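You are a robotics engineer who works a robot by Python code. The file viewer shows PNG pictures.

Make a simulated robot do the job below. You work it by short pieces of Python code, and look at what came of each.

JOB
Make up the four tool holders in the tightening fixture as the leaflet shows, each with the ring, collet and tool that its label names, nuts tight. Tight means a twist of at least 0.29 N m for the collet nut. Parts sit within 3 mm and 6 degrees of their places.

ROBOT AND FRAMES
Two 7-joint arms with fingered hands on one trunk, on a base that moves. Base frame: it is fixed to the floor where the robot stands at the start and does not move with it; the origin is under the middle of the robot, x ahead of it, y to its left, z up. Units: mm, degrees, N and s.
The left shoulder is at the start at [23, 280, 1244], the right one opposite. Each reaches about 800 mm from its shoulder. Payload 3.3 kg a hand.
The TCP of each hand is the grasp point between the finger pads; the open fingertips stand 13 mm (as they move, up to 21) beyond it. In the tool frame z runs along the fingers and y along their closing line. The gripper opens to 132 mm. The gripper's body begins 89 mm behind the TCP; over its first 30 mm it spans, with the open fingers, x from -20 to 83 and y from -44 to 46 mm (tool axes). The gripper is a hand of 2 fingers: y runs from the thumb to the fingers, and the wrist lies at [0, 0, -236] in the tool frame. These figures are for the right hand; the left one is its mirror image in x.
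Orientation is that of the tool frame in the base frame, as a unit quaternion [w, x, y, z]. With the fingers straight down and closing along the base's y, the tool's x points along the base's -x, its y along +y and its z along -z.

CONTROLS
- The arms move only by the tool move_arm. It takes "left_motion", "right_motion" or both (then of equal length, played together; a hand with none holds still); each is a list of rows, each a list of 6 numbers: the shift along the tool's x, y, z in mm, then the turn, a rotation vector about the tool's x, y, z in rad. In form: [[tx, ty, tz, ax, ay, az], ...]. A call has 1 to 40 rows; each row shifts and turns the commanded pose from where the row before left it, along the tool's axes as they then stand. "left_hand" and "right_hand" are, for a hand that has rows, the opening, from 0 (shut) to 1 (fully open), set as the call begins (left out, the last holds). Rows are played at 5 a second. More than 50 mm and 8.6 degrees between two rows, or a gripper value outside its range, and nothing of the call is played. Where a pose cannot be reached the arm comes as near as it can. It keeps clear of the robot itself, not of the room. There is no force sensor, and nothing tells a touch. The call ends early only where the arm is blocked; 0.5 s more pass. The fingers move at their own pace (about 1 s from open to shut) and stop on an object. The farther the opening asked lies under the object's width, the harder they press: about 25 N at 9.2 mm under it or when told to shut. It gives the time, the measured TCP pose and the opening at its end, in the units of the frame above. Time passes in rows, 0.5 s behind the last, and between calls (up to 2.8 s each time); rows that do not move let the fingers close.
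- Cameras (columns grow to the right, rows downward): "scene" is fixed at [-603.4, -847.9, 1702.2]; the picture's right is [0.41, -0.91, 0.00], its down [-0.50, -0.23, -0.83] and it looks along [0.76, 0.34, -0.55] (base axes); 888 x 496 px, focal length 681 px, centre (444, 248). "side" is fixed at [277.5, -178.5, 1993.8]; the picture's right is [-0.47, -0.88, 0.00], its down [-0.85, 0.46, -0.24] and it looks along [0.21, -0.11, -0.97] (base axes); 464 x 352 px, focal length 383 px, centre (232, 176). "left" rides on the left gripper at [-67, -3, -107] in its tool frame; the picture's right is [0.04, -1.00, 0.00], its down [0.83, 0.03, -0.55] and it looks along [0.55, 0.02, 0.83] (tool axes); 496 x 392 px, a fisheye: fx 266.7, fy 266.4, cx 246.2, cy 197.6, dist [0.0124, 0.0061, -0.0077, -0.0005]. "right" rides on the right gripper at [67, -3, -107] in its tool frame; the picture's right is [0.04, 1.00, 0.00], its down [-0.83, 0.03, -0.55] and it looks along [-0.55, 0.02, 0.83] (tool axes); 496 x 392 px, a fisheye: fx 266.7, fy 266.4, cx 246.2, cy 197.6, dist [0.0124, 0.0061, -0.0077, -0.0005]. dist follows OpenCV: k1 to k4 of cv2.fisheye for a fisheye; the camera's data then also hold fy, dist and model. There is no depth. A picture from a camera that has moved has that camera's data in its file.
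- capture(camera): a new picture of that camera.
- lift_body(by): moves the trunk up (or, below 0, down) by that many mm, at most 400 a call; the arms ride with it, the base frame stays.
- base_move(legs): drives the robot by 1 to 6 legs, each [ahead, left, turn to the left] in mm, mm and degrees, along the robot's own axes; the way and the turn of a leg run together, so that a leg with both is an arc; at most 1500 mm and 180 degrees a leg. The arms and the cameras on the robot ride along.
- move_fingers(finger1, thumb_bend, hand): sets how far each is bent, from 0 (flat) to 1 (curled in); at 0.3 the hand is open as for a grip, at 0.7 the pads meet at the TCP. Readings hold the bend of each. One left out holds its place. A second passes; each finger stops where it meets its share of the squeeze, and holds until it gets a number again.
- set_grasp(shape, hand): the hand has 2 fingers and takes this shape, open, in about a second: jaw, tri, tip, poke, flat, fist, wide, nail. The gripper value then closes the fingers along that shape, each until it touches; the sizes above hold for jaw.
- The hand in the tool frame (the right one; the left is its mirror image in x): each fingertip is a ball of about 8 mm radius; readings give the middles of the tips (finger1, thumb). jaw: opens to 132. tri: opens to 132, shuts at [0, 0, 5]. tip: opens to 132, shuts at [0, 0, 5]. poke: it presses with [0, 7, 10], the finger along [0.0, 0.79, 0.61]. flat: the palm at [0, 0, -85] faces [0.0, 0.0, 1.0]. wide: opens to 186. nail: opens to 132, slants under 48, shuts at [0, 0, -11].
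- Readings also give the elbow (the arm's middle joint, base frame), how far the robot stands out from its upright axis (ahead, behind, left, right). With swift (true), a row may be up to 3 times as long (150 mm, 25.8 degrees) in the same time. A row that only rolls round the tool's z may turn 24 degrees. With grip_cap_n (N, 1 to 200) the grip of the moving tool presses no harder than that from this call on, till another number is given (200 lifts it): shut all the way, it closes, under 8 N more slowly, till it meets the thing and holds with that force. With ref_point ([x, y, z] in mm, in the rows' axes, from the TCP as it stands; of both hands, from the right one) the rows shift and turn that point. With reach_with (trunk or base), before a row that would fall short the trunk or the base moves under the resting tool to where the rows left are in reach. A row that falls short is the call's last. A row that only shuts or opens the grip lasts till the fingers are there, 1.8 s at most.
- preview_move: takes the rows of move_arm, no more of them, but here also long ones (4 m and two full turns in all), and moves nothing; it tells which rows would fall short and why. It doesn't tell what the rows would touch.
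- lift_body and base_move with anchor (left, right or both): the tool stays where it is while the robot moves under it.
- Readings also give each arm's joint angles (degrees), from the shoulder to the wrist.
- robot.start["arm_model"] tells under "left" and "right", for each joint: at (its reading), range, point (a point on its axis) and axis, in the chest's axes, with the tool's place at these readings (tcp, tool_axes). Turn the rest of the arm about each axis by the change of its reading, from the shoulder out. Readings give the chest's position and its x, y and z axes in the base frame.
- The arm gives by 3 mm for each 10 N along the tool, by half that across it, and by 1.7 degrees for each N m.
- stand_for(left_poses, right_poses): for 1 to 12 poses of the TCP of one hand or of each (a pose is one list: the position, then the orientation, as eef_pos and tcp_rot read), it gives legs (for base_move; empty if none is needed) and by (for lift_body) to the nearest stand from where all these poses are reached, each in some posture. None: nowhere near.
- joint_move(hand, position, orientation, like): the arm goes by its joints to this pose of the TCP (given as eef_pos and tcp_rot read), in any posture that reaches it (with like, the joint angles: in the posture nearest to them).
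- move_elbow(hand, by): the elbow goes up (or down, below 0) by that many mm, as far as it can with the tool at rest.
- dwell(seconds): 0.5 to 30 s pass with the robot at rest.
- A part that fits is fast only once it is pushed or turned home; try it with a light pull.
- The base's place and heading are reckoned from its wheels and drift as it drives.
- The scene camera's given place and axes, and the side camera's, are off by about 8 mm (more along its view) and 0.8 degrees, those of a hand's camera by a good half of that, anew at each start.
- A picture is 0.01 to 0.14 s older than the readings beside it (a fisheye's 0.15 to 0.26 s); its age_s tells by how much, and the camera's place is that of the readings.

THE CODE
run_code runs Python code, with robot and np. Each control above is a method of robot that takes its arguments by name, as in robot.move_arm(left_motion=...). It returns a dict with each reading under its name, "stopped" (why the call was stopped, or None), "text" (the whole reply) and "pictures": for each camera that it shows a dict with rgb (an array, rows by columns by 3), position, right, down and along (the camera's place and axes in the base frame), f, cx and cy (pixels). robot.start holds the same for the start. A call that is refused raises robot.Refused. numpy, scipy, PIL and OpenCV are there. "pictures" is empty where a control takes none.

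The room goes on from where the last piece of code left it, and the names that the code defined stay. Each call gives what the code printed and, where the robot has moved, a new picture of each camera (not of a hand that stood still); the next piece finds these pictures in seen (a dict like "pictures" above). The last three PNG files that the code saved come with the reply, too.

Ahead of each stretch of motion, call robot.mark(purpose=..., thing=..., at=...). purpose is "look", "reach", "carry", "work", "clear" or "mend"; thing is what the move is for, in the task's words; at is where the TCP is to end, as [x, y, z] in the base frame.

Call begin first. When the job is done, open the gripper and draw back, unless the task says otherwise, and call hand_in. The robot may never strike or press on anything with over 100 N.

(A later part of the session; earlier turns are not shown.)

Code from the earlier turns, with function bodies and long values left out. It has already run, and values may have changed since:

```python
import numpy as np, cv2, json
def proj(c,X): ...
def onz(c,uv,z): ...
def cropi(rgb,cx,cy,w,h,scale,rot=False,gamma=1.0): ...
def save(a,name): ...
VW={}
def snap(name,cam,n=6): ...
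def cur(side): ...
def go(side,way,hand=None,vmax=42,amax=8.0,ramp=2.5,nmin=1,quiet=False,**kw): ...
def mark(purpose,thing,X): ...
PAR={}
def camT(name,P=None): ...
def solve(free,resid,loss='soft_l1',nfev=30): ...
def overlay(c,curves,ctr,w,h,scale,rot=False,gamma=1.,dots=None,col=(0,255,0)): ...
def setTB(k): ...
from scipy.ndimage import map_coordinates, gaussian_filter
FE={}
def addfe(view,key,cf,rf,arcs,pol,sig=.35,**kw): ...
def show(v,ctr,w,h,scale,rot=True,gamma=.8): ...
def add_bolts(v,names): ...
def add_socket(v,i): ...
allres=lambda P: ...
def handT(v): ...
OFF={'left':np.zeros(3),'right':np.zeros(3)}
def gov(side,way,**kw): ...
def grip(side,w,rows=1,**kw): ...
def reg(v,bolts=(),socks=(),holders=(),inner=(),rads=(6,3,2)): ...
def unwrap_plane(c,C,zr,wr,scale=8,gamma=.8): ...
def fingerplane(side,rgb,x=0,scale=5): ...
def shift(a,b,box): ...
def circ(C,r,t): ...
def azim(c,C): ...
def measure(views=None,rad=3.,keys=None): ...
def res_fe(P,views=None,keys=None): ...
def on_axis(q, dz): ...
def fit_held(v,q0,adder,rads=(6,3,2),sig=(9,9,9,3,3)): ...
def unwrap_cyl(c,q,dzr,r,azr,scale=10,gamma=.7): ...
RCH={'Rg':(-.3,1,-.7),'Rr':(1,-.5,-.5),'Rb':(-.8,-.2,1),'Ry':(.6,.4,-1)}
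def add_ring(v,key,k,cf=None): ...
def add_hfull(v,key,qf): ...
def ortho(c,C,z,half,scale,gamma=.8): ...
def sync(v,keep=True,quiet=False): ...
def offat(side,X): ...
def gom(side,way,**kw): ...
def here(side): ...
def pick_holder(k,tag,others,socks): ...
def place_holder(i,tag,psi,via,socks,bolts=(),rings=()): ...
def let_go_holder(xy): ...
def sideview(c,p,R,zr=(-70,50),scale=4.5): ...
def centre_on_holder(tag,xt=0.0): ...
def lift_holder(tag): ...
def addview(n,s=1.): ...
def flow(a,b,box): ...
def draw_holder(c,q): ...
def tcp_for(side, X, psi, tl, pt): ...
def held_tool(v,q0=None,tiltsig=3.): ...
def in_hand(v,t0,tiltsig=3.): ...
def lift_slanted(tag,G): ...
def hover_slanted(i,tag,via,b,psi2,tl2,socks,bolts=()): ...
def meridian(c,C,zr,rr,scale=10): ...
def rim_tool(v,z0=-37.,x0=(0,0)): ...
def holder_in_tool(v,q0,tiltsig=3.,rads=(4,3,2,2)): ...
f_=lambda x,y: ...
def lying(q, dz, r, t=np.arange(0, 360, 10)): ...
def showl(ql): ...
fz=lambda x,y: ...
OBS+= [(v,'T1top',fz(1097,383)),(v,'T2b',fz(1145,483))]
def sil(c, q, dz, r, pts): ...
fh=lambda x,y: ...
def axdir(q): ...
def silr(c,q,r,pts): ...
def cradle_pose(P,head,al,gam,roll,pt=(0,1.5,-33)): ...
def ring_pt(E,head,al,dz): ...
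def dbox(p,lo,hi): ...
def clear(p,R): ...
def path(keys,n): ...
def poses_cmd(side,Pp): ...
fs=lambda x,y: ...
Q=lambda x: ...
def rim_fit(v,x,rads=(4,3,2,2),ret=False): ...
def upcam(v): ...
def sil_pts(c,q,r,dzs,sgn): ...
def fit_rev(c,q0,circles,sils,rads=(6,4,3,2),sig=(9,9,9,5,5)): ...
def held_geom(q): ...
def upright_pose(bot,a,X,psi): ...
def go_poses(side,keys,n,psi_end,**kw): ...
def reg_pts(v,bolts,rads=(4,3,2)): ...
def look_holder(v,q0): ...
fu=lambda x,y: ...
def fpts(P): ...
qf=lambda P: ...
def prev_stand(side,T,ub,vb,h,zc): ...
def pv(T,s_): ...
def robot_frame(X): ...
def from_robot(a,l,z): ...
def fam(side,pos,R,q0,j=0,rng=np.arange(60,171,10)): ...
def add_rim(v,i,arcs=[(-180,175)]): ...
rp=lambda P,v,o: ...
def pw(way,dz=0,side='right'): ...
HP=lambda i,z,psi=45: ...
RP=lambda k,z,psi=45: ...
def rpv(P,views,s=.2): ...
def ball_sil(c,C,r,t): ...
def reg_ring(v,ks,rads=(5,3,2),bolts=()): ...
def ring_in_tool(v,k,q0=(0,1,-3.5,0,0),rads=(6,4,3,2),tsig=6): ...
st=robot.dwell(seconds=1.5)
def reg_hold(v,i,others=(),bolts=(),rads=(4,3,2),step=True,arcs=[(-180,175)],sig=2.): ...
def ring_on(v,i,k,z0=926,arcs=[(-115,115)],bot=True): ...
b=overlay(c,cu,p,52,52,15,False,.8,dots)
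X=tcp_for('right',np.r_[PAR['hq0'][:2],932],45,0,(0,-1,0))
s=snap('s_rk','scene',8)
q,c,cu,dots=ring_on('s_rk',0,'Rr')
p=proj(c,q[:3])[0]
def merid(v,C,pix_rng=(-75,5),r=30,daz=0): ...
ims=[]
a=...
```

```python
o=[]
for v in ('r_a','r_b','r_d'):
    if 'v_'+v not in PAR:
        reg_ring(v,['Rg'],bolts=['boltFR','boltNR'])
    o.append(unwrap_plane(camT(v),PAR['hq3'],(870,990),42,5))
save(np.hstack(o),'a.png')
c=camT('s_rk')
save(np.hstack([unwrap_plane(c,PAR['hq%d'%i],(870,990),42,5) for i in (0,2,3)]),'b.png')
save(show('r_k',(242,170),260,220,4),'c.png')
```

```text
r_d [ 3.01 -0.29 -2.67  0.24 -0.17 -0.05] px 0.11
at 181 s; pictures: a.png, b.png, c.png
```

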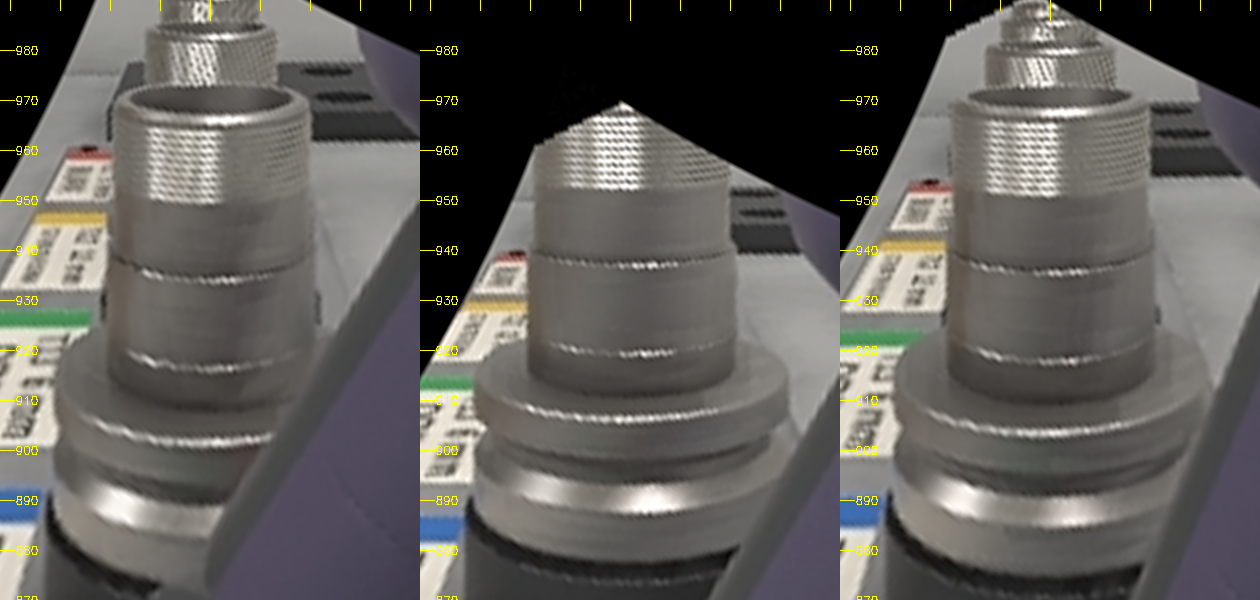

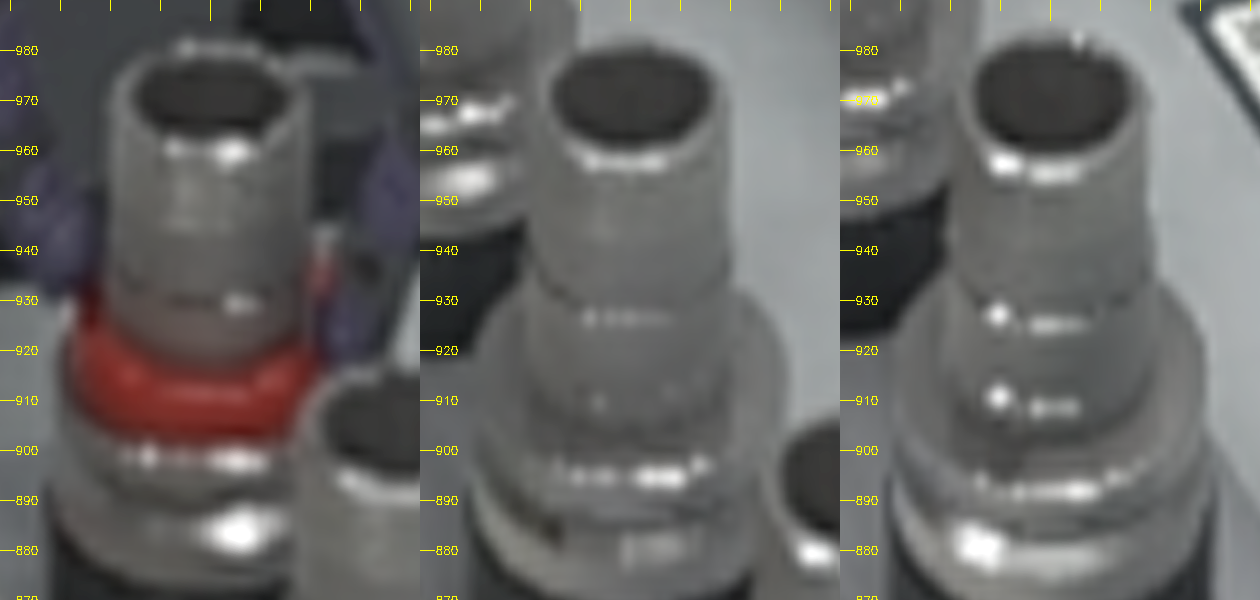

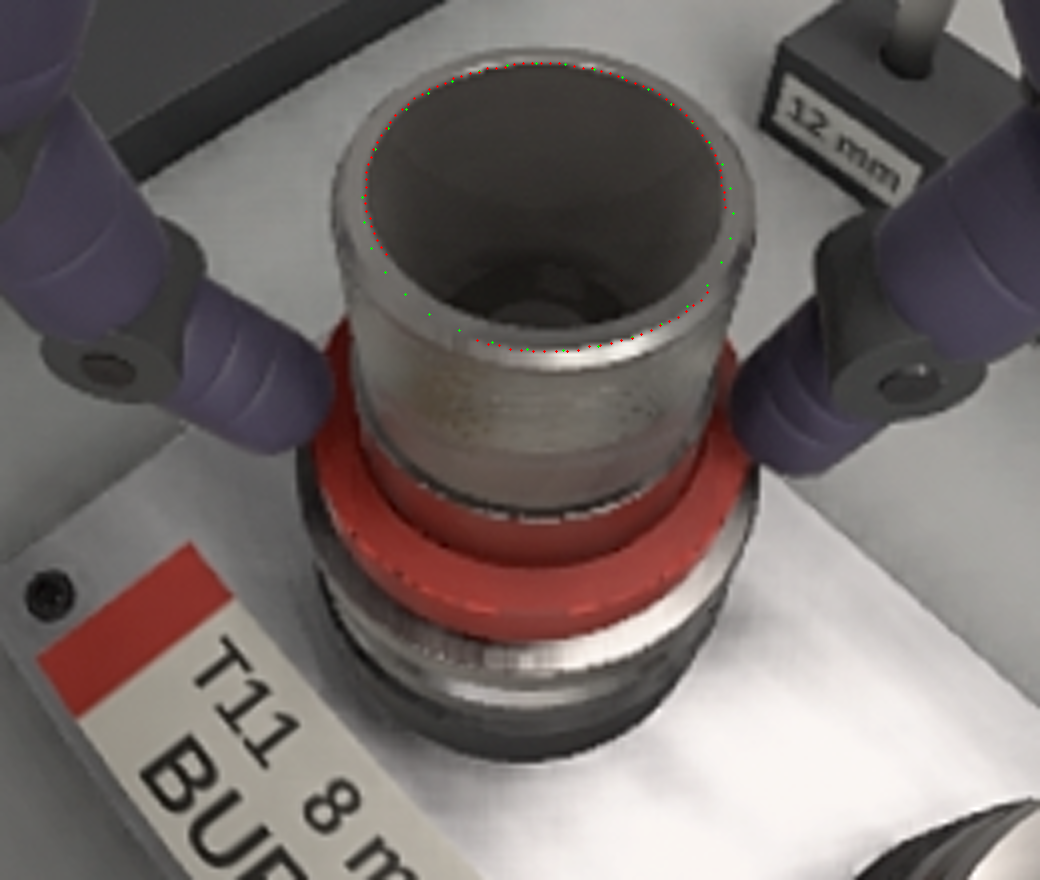

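```python
grip('right',34,2); print(st['right_fingertips'])
def ring_scene(i,k,name,z0=926):
    s=snap(name,'scene',8); s['cam']='sc'; s['stand']=0
    q,c,cu,dots=ring_on(name,i,k,z0); return unwrap_plane(c,PAR['hq%d'%i],(870,990),42,5)
o=[unwrap_plane(camT('s_rk'),PAR['hq0'],(870,990),42,5),ring_scene(0,'Rr','s_rl')]
snap('r_l','right',3)
h=cur('right'); go('right',[(h[0],h[1],h[2]-4)],vmax=2,post=2); print(st['right_fingertips'])
o.append(ring_scene(0,'Rr','s_rm')); snap('r_m','right',3)
save(np.hstack(o),'b.png')
save(np.hstack([cropi(VW[v]['rgb'],242,180,150,200,3,True,.8) for v in ('r_k','r_l','r_m')]),'a.png')
```

```text
right cmd [-188.66  536.47  932.35   45.      0.  ] read-cmd [2.   0.49 1.75] rot [ 0.08 -0.08  0.13] w 47.6 J [80, -9, -115, 63, -64, 2, 53] zc 1386.9 stop None
[[0.5, 30.6, 4.3], [0.1, -32.2, 5.2]]
s_rl Rr ring top [-185.58  535.8   928.36   -0.2    -1.34] 0.26
right cmd [-188.66  536.47  928.35   45.      0.  ] read-cmd [ 1.43 -0.83  4.35] rot [ 0.16 -0.    0.13] w 48.5 J [80, -10, -116, 63, -64, 1, 52] zc 1388.2 stop None
[[0.5, 30.6, 4.3], [0.1, -33.5, 3.4]]
s_rm Rr ring top [-185.55  535.91  928.41   -0.28   -1.44] 0.28
at 183 s; pictures: scene, side, b.png, a.png
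```

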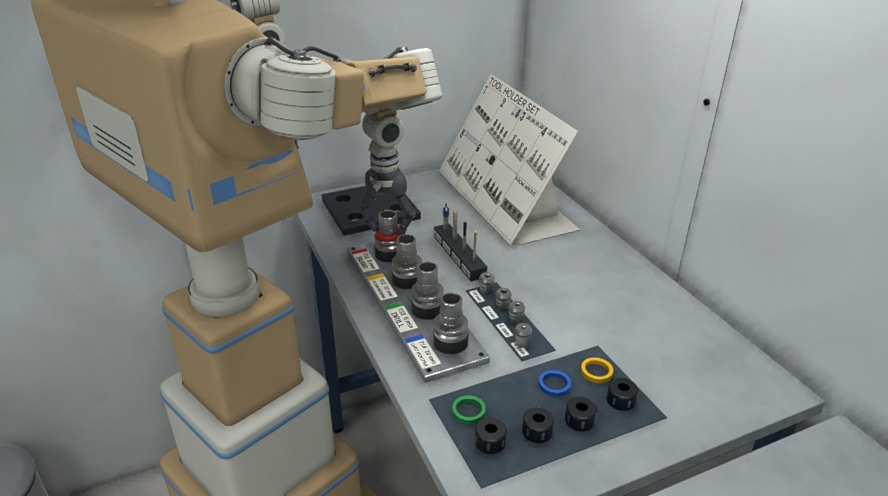

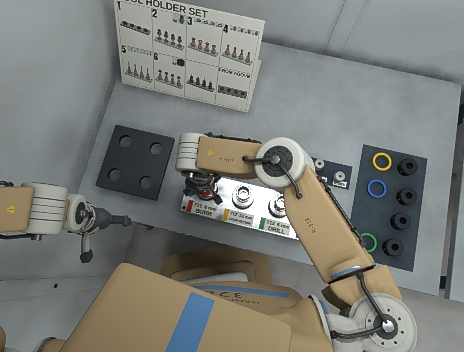

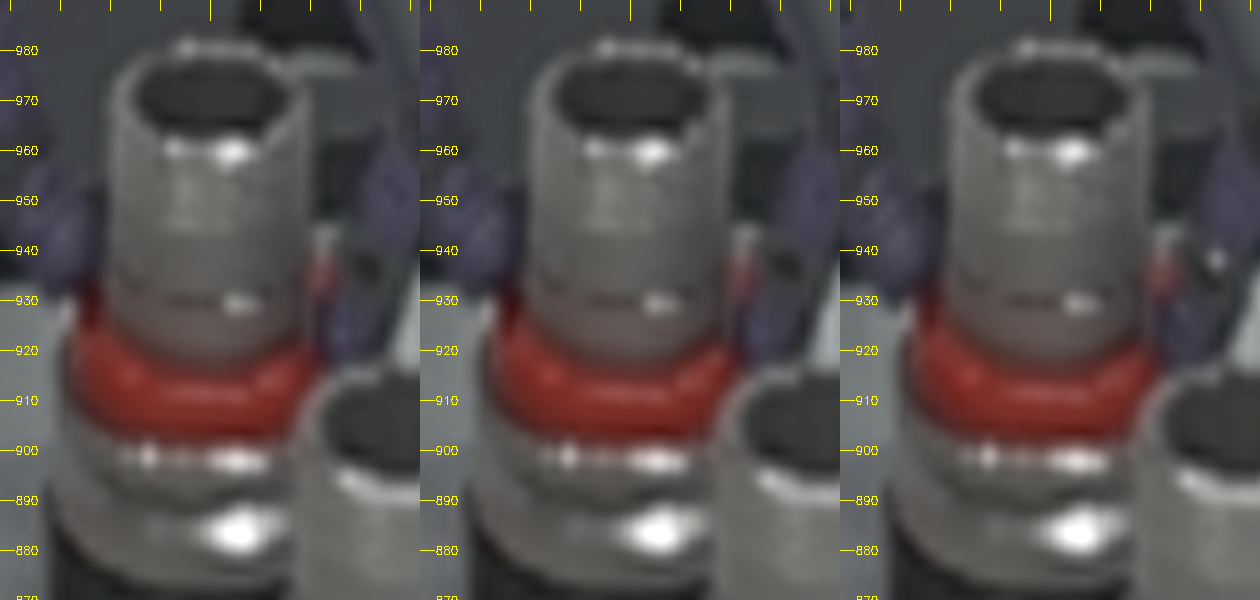

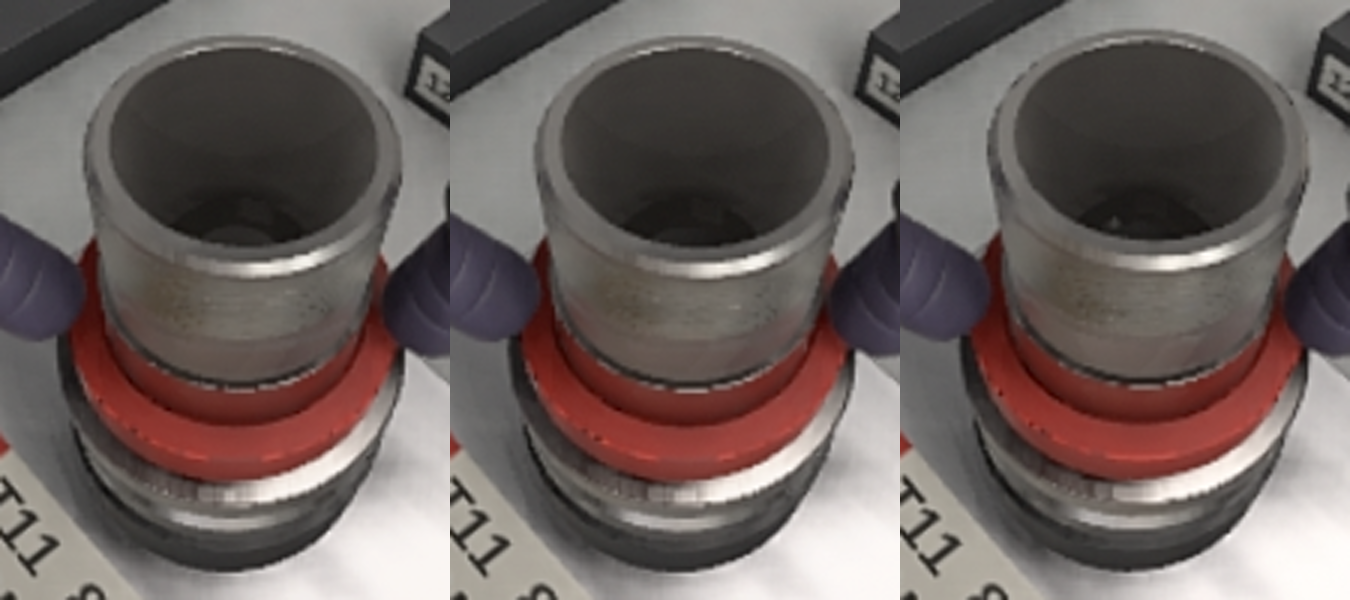

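```python
def reg_close(v,i,bolts=(),init=None,others=()):
    addview(v,2.); 
    OBS[:]=[o for o in OBS if o[0]!=v]
    for k in [k for k in FE if k[0]==v]: del FE[k]
    if init is not None: PAR['v_'+v]=np.array(init,float)
    addfe(v,'K%dr'%i,lambda P:P['hq%d'%i],lambda P:P['Hg'][1],[(-180,175)],1,thr=6,mask=False)
    for j in others: add_rim(v,j)
    for j,rad in enumerate((3,2,1.5)):
        if j==1 and bolts: add_bolts(v,bolts)
        measure([v],rad); solve(['v_'+v],lambda P:np.r_[res_fe(P,[v]),rpv(P,[v])])
    print(v,PAR['v_'+v],'px',round(np.median(np.abs(res_fe(PAR,[v])))*.35,2),rpv(PAR,[v])*.2,'hand',handT(v)[0])
def init_by_rim(v,i,thr=None):
    """first guess from the dark bore: its outline is traced outward from the middle"""
    c=camT(v); C=PAR['hq%d'%i]; g=c['rgb'].astype(float).mean(2); p0=proj(c,C)[0]; t=np.arange(0,360,6.)
    pe=proj(c,circ(C,PAR['Hg'][1],t)); pts=[];tt=[]
    for a,e in zip(t,pe):
        s=np.linspace(.6,1.4,161); L=p0+(e-p0)*s[:,None]; pr=map_coordinates(g,[L[:,1],L[:,0]],order=1); d=pr[6:]-pr[:-6]
        j=np.argmax(d>max(8,.3*d.max())); 
        while j<len(d)-1 and d[j+1]>d[j]: j+=1
        pts.append(L[j+3])
    pts=np.array(pts)
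    def f(P):
        X=onz(camT(v,P),pts,C[2]); return (np.linalg.norm(X[:,:2]-C[:2],axis=1)-PAR['Hg'][1])/.15
    solve(['v_'+v],f); return PAR['v_'+v].copy()
ims=[]
for v in ('r_j','r_k','r_m'):
    addview(v,2.); i0=init_by_rim(v,0); reg_close(v,0,['boltNL'],i0)
    a=merid(v,PAR['hq0'],(-80,0)); a=(255*(a/255.)**.7).astype(np.uint8)
    for z in range(5,80,5): cv2.line(a,(0,z*10),(10,z*10),(255,255,0),1); cv2.putText(a,str(-z),(12,z*10+4),0,.4,(255,255,0),1)
    for r in (20,21.4,27.9,31.6): 
        for y in range(0,800,8): a[y:y+2,int((r-10)*10)]=(0,255,0)
    ims.append(a)
save(np.hstack(ims),'a.png')
c=camT('r_k'); t=np.arange(0,360,6); C=PAR['hq0']
save(overlay(c,[circ(C,16.24,t),circ(C+[0,0,-30],20.26,t),circ(C+[0,0,-44.8],27.89,t),circ(C+[0,0,-44.8],21.4,t),circ(C+[0,0,-54.1],27.89,t),circ(C+[0,0,-54.1],31.57,t)],(242,175),150,200,6,True,.8),'b.png')
```

```text
r_j [ 2.87  0.04 -2.48 -0.18  0.31  0.06] px 0.28 [ 0.21 -0.05] hand [-186.03  535.17  977.56]
r_k [ 2.46 -0.04 -2.34 -0.05  0.44  0.32] px 0.24 [ 0.28 -0.27] hand [-187.47  536.09  931.73]
r_m [ 2.37  2.53 -4.38  0.02  0.45  0.36] px 0.21 [ 0.69 -0.46] hand [-187.92  535.66  930.59]
at 183 s; pictures: a.png, b.png
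```

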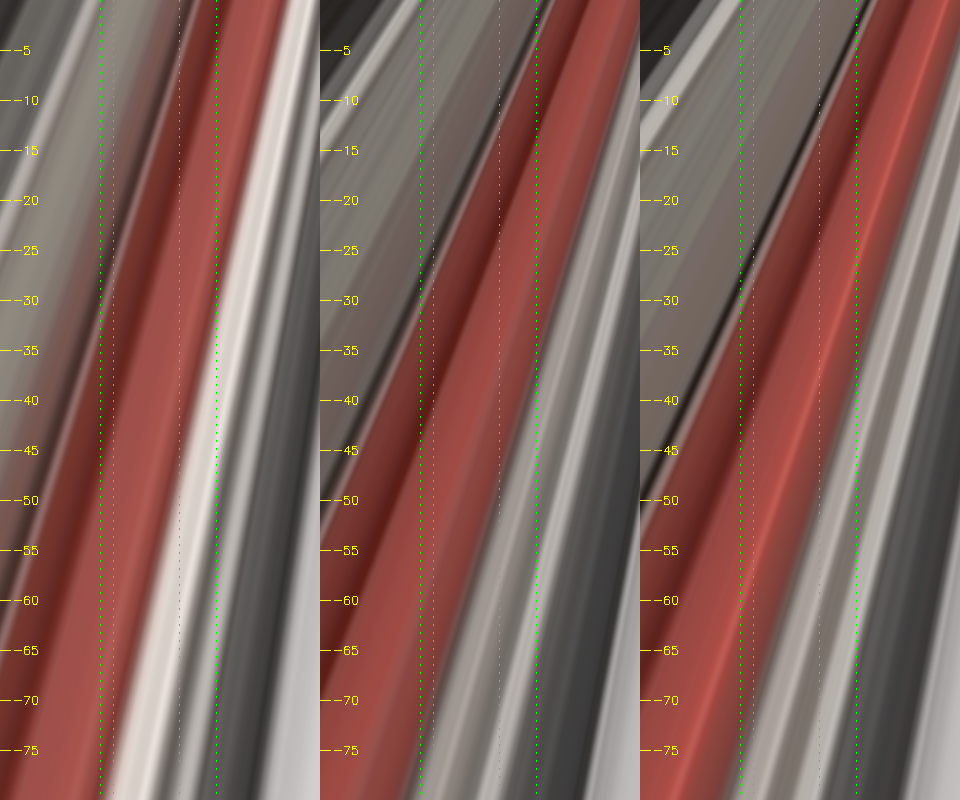

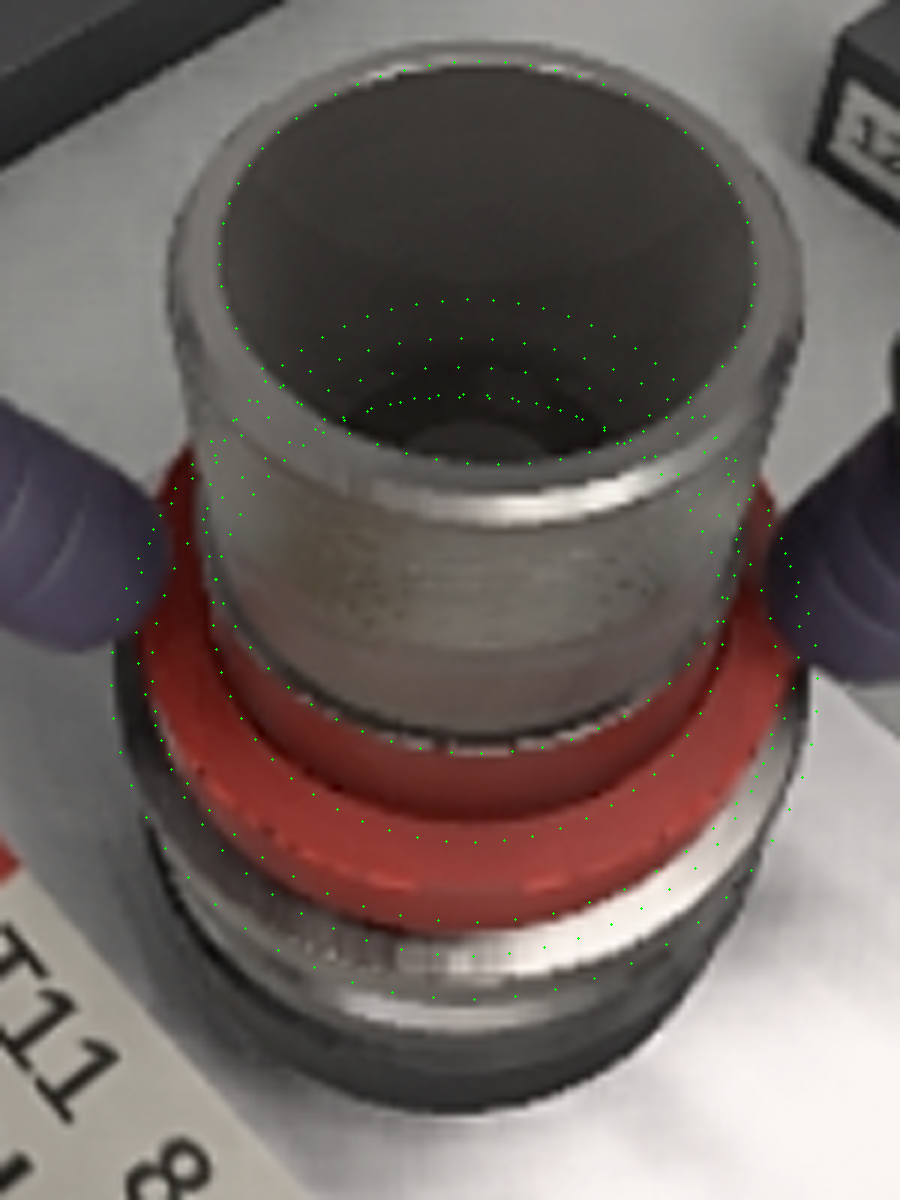

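```python
h=cur('right'); go('right',[(h[0],h[1],h[2]-5)],hand=0,vmax=2.5,post=2); print(st['right_fingertips'])
o=[unwrap_plane(camT('s_rm'),PAR['hq0'],(870,990),42,5),ring_scene(0,'Rr','s_rn')]; snap('r_n','right',3)
save(np.hstack(o),'b.png')
save(np.hstack([cropi(VW[v]['rgb'],242,180,150,200,4,True,.8) for v in ('r_m','r_n')]),'a.png')
v='r_n'; addview(v,2.); i0=init_by_rim(v,0); reg_close(v,0,['boltNL'],i0)
```

```text
right cmd [-188.66  536.47  923.35   45.      0.  ] read-cmd [ 0.91 -1.44  5.15] rot [0.   0.   0.25] w 49.5 J [79, -10, -116, 62, -64, 1, 52] zc 1388.5 stop None
[[0.4, 31.7, 4.7], [-0.1, -33.3, 5.3]]
s_rn Rr ring top [-185.62  535.36  928.69   -0.17   -1.99] 0.56
r_n [ 3.    1.05 -2.53 -0.09  0.47  0.37] px 0.23 [ 0.63 -0.43] hand [-188.55  535.96  924.96]
at 185 s; pictures: scene, right, side, b.png, a.png
```

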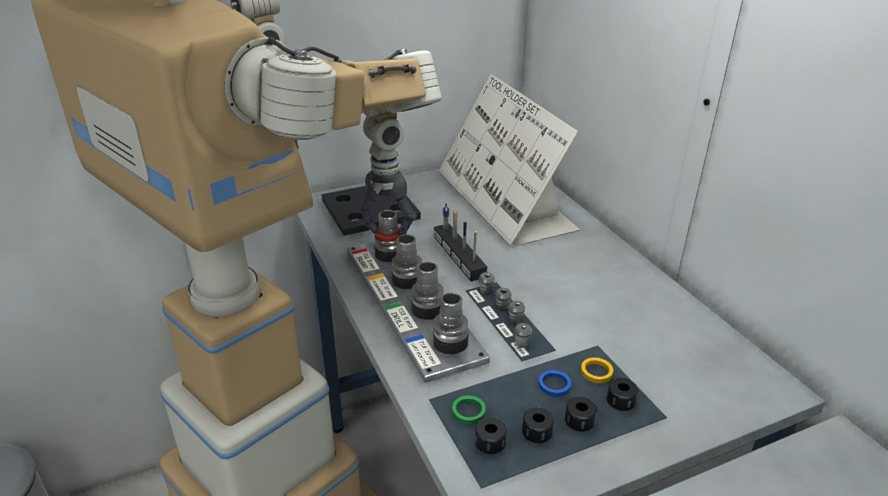

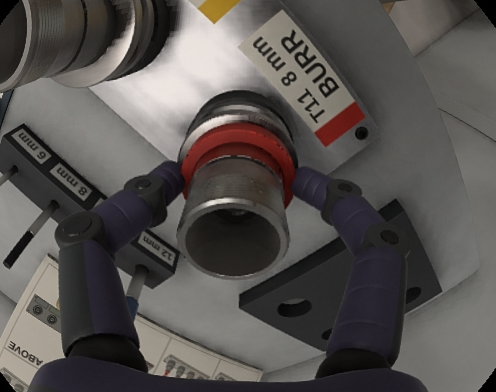

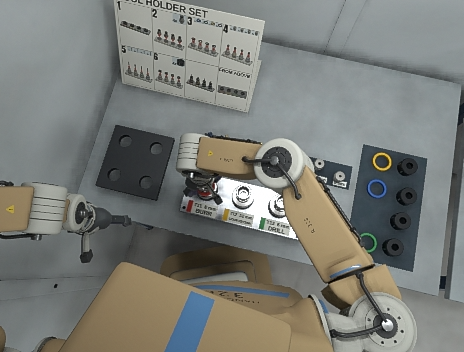

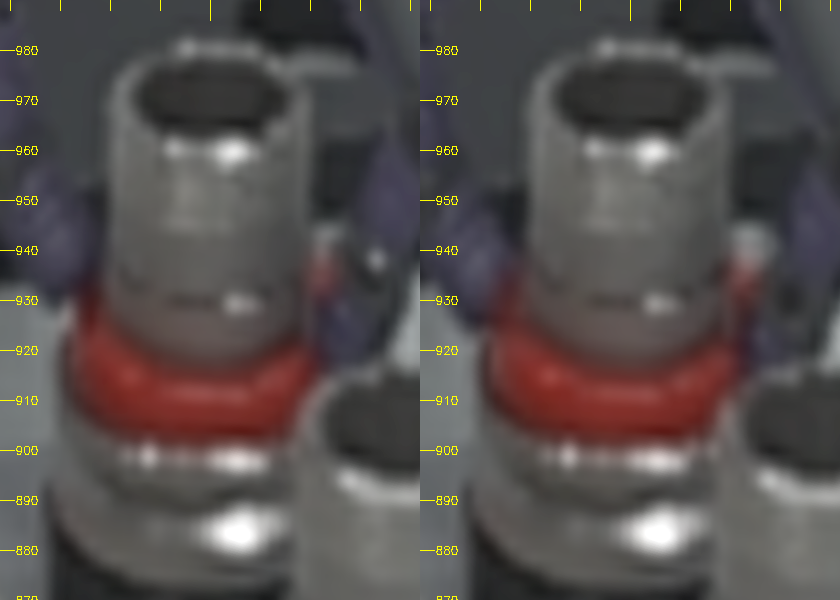

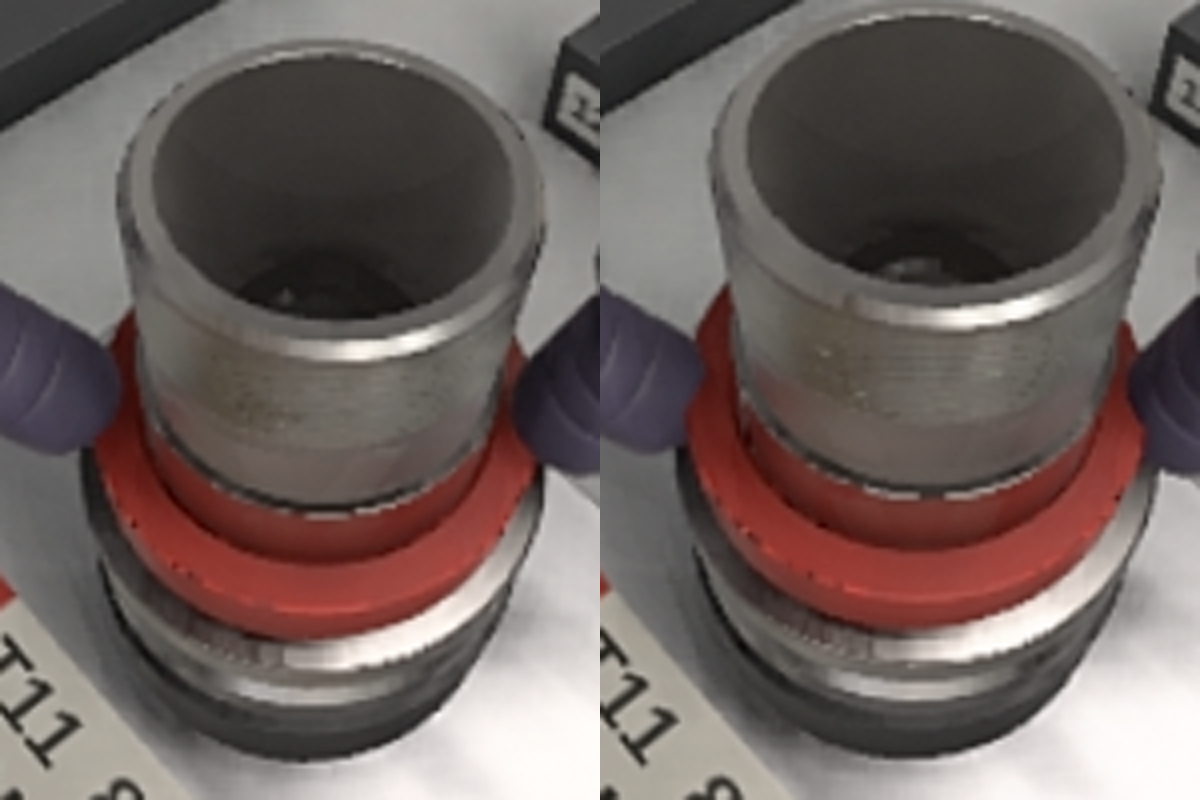

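```python
OFF['right']=np.array([1.0,-0.4,-0.6])
X=tcp_for('right',np.r_[PAR['hq0'][:2],945],45,0,(0,-1,0))
mark('work','red ring',(X[0],X[1],934))
gov('right',[tuple(X)],hand=60/132,pre=1,vmax=10)
grip('right',35,1); print(st['right_fingertips'])
snap('r_o','right',3)
gov('right',[(X[0],X[1],930)],vmax=4,post=2); print(st['right_fingertips'])
o=[unwrap_plane(camT('s_rn'),PAR['hq0'],(870,990),42,5),ring_scene(0,'Rr','s_rp')]; snap('r_p','right',3)
save(np.hstack(o),'b.png')
save(np.hstack([cropi(VW[v]['rgb'],242,180,150,200,4,True,.8) for v in ('r_o','r_p')]),'a.png')
for v in ('r_o','r_p'): addview(v,2.); i0=init_by_rim(v,0); reg_close(v,0,['boltNL'],i0)
```

```text
right cmd [-187.22  535.71  945.6    45.      0.  ] read-cmd [ 1.6  -0.37  0.9 ] rot [0.   0.   0.02] w 60.3 J [82, -8, -114, 66, -66, 1, 54] zc 1387.1 stop None
right cmd [-187.22  535.71  945.6    45.      0.  ] read-cmd [ 0.72 -0.89  1.5 ] rot [0.   0.   0.02] w 36.7 J [82, -8, -114, 66, -66, 1, 54] zc 1387.1 stop None
[[0.8, 24.0, 4.6], [0.8, -25.3, 4.4]]
right cmd [-187.22  535.71  930.6    45.      0.  ] read-cmd [-0.36 -2.67  8.2 ] rot [-0.07  0.25  0.13] w 39.9 J [80, -8, -114, 64, -65, 1, 53] zc 1387.7 stop None
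[[0.2, 25.6, 3.3], [-0.5, -27.3, 3.7]]
s_rp Rr ring top [-185.55  535.91  928.23   -0.53   -1.61] 0.4
r_o [ 3.09  0.38 -2.29 -0.1   0.41  0.26] px 0.23 [ 0.29 -0.21] hand [-186.12  534.71  943.98]
r_p [ 2.75  0.77 -2.34  0.01  0.46  0.35] px 0.22 [ 0.39 -0.45] hand [-187.11  534.67  935.68]
at 190 s; pictures: scene, right, side, b.png, a.png
```

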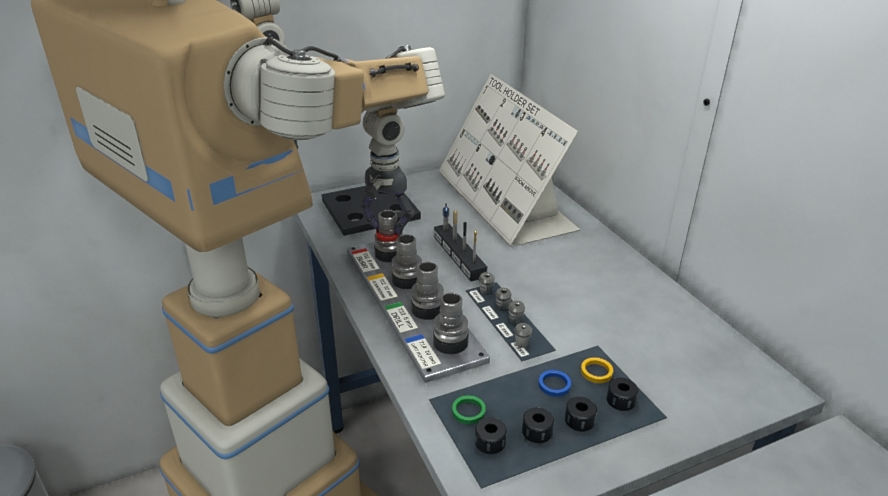

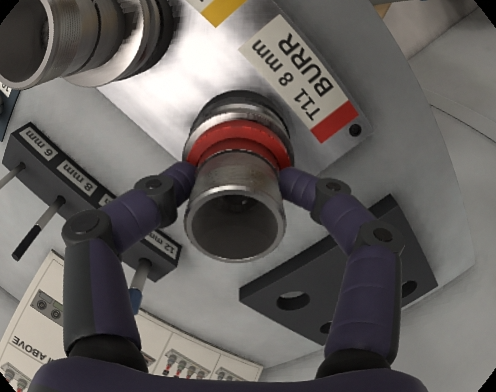

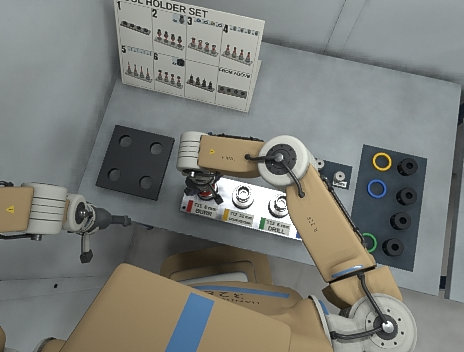

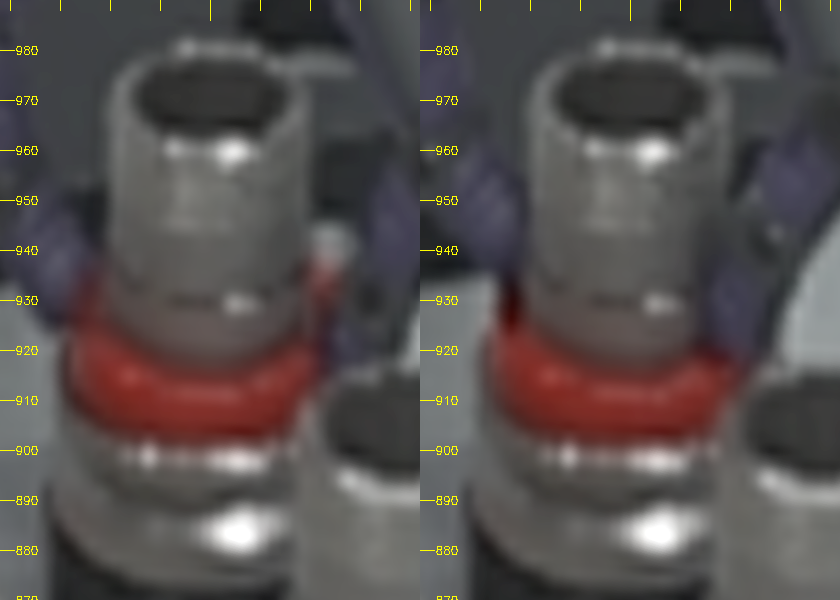

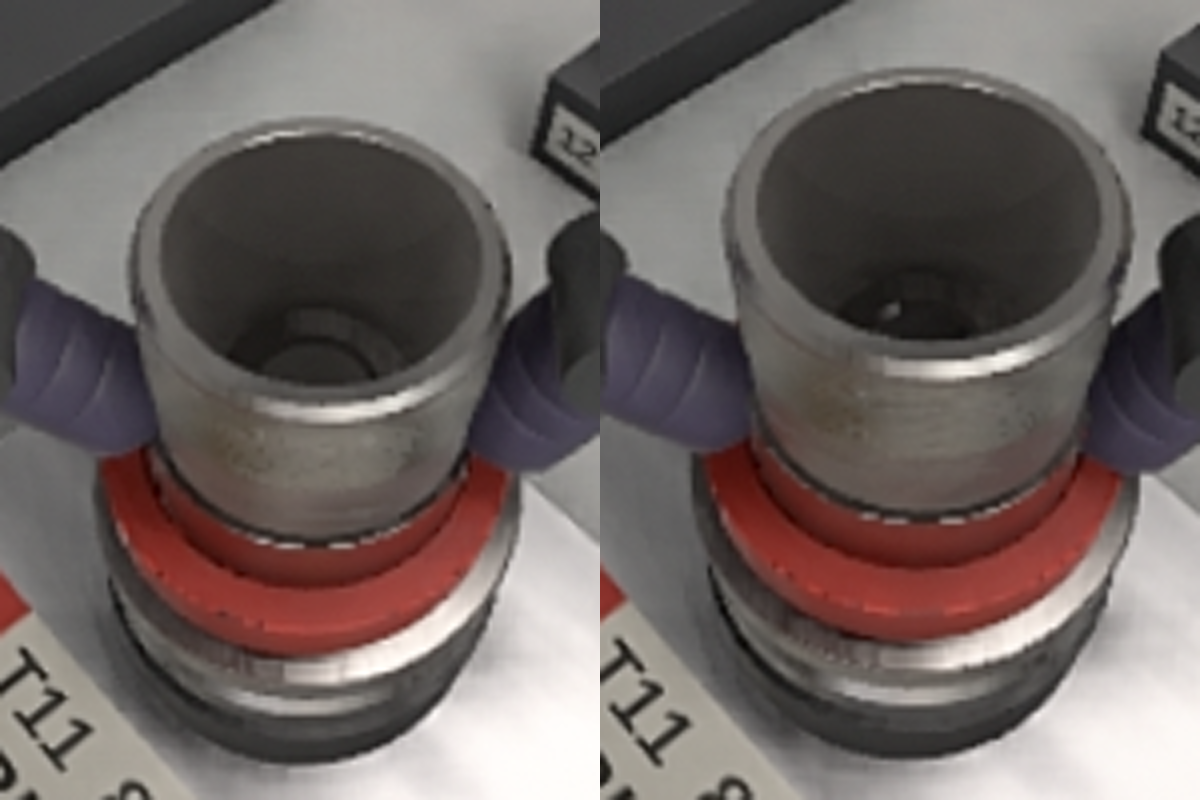

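```python
o=[]
for v in ('r_b','r_d'):
    o.append(unwrap_plane(camT(v),PAR['hq3'],(895,945),36,16,gamma=1.))
a=np.vstack(o).astype(float); a=np.clip((a-50)*2.2,0,255).astype(np.uint8); save(a,'a.png')
save(cropi(VW['r_h']['rgb'],140,330,200,110,7,True,.9),'b.png')
```

```text
at 190 s; pictures: a.png, b.png
```

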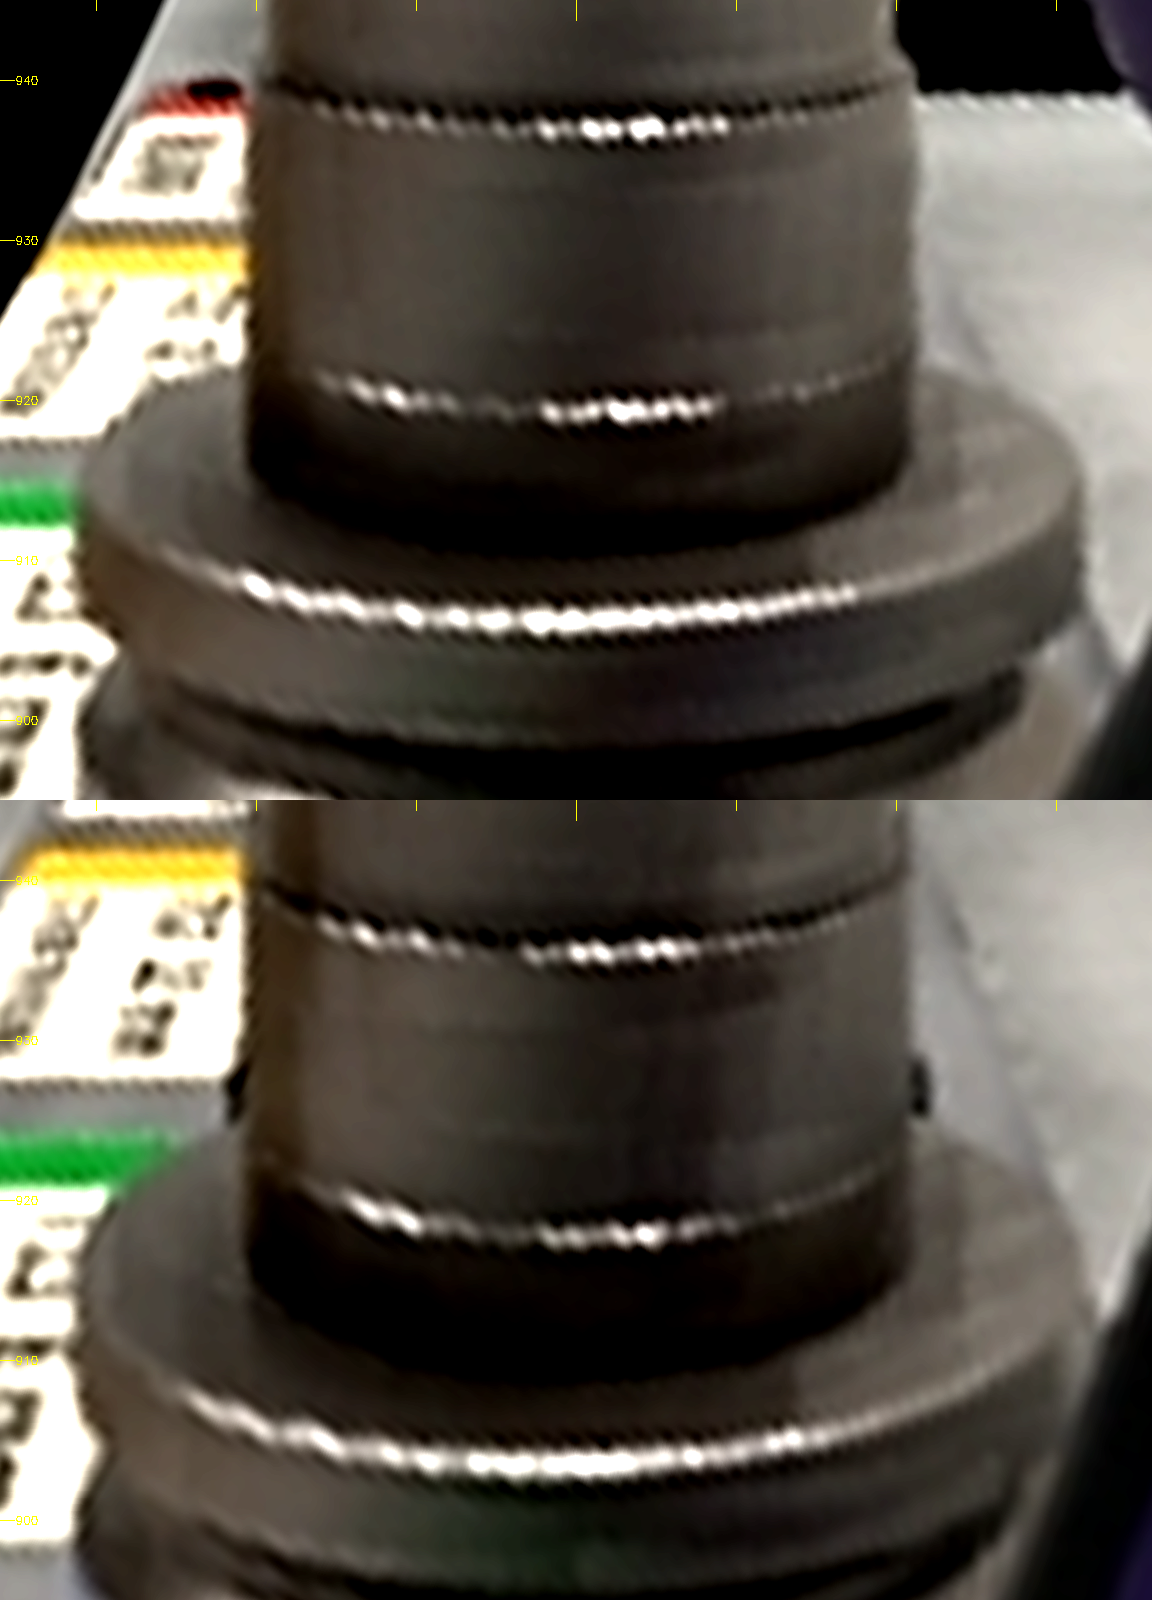

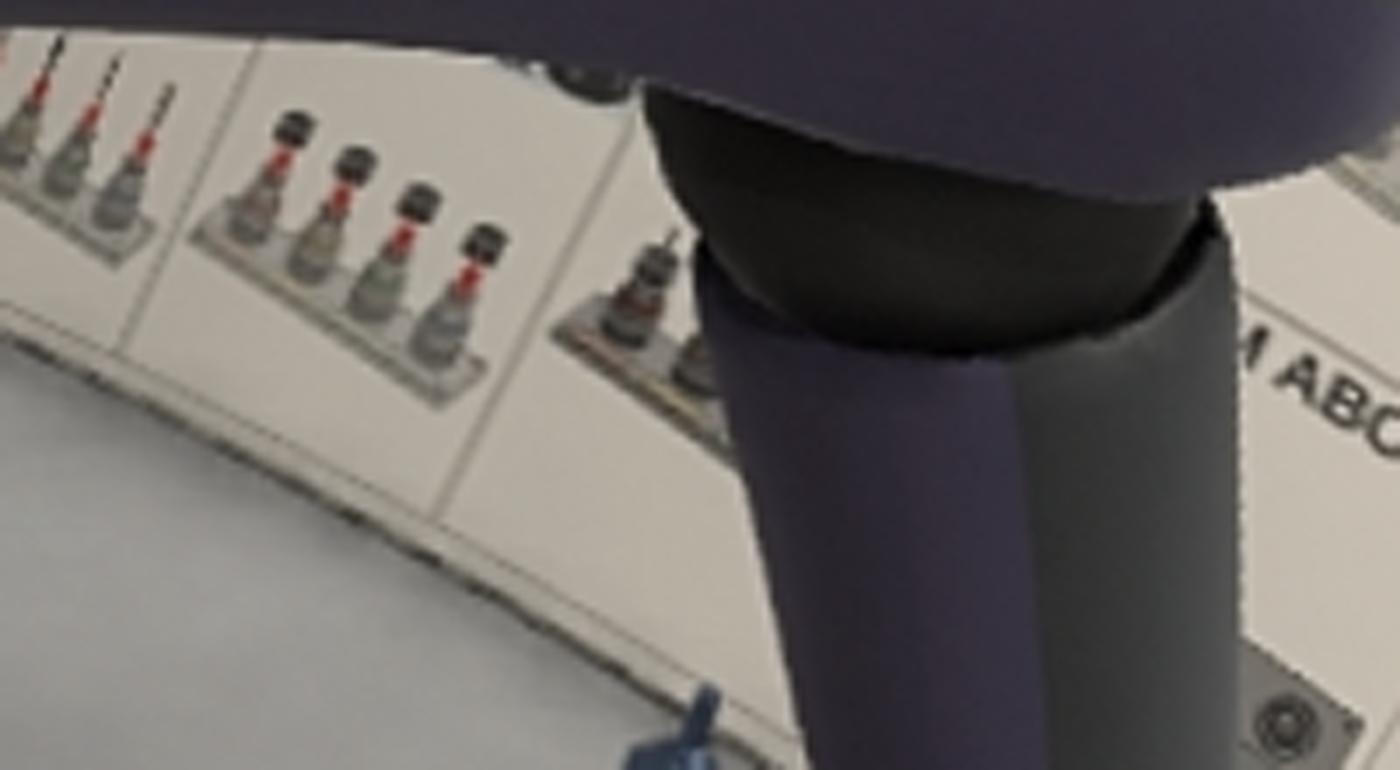

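```python
gov('right',[(X[0],X[1],924)],vmax=3,post=2); print(st['right_fingertips'])
o=[unwrap_plane(camT('s_rp'),PAR['hq0'],(870,990),42,5),ring_scene(0,'Rr','s_rq')]; snap('r_q','right',3)
save(np.hstack(o),'b.png')
save(np.hstack([cropi(VW[v]['rgb'],242,180,150,200,4,True,.8) for v in ('r_p','r_q')]),'a.png')
for v in ('r_q',): addview(v,2.); i0=init_by_rim(v,0); reg_close(v,0,['boltNL'],i0)
```

```text
right cmd [-187.22  535.71  924.6    45.      0.  ] read-cmd [-0.46 -1.82 13.3 ] rot [-0.16  0.    0.02] w 40.4 J [80, -9, -115, 63, -65, 1, 52] zc 1387.5 stop None
[[0.4, 24.6, 2.3], [-0.5, -27.3, 3.7]]
s_rq Rr ring top [-185.54  535.95  928.46   -0.48   -2.31] 0.48
r_q [ 3.34 -0.51 -2.5  -0.08  0.48  0.34] px 0.24 [ 0.59 -0.34] hand [-187.26  534.71  935.08]
at 191 s; pictures: scene, side, b.png, a.png
```

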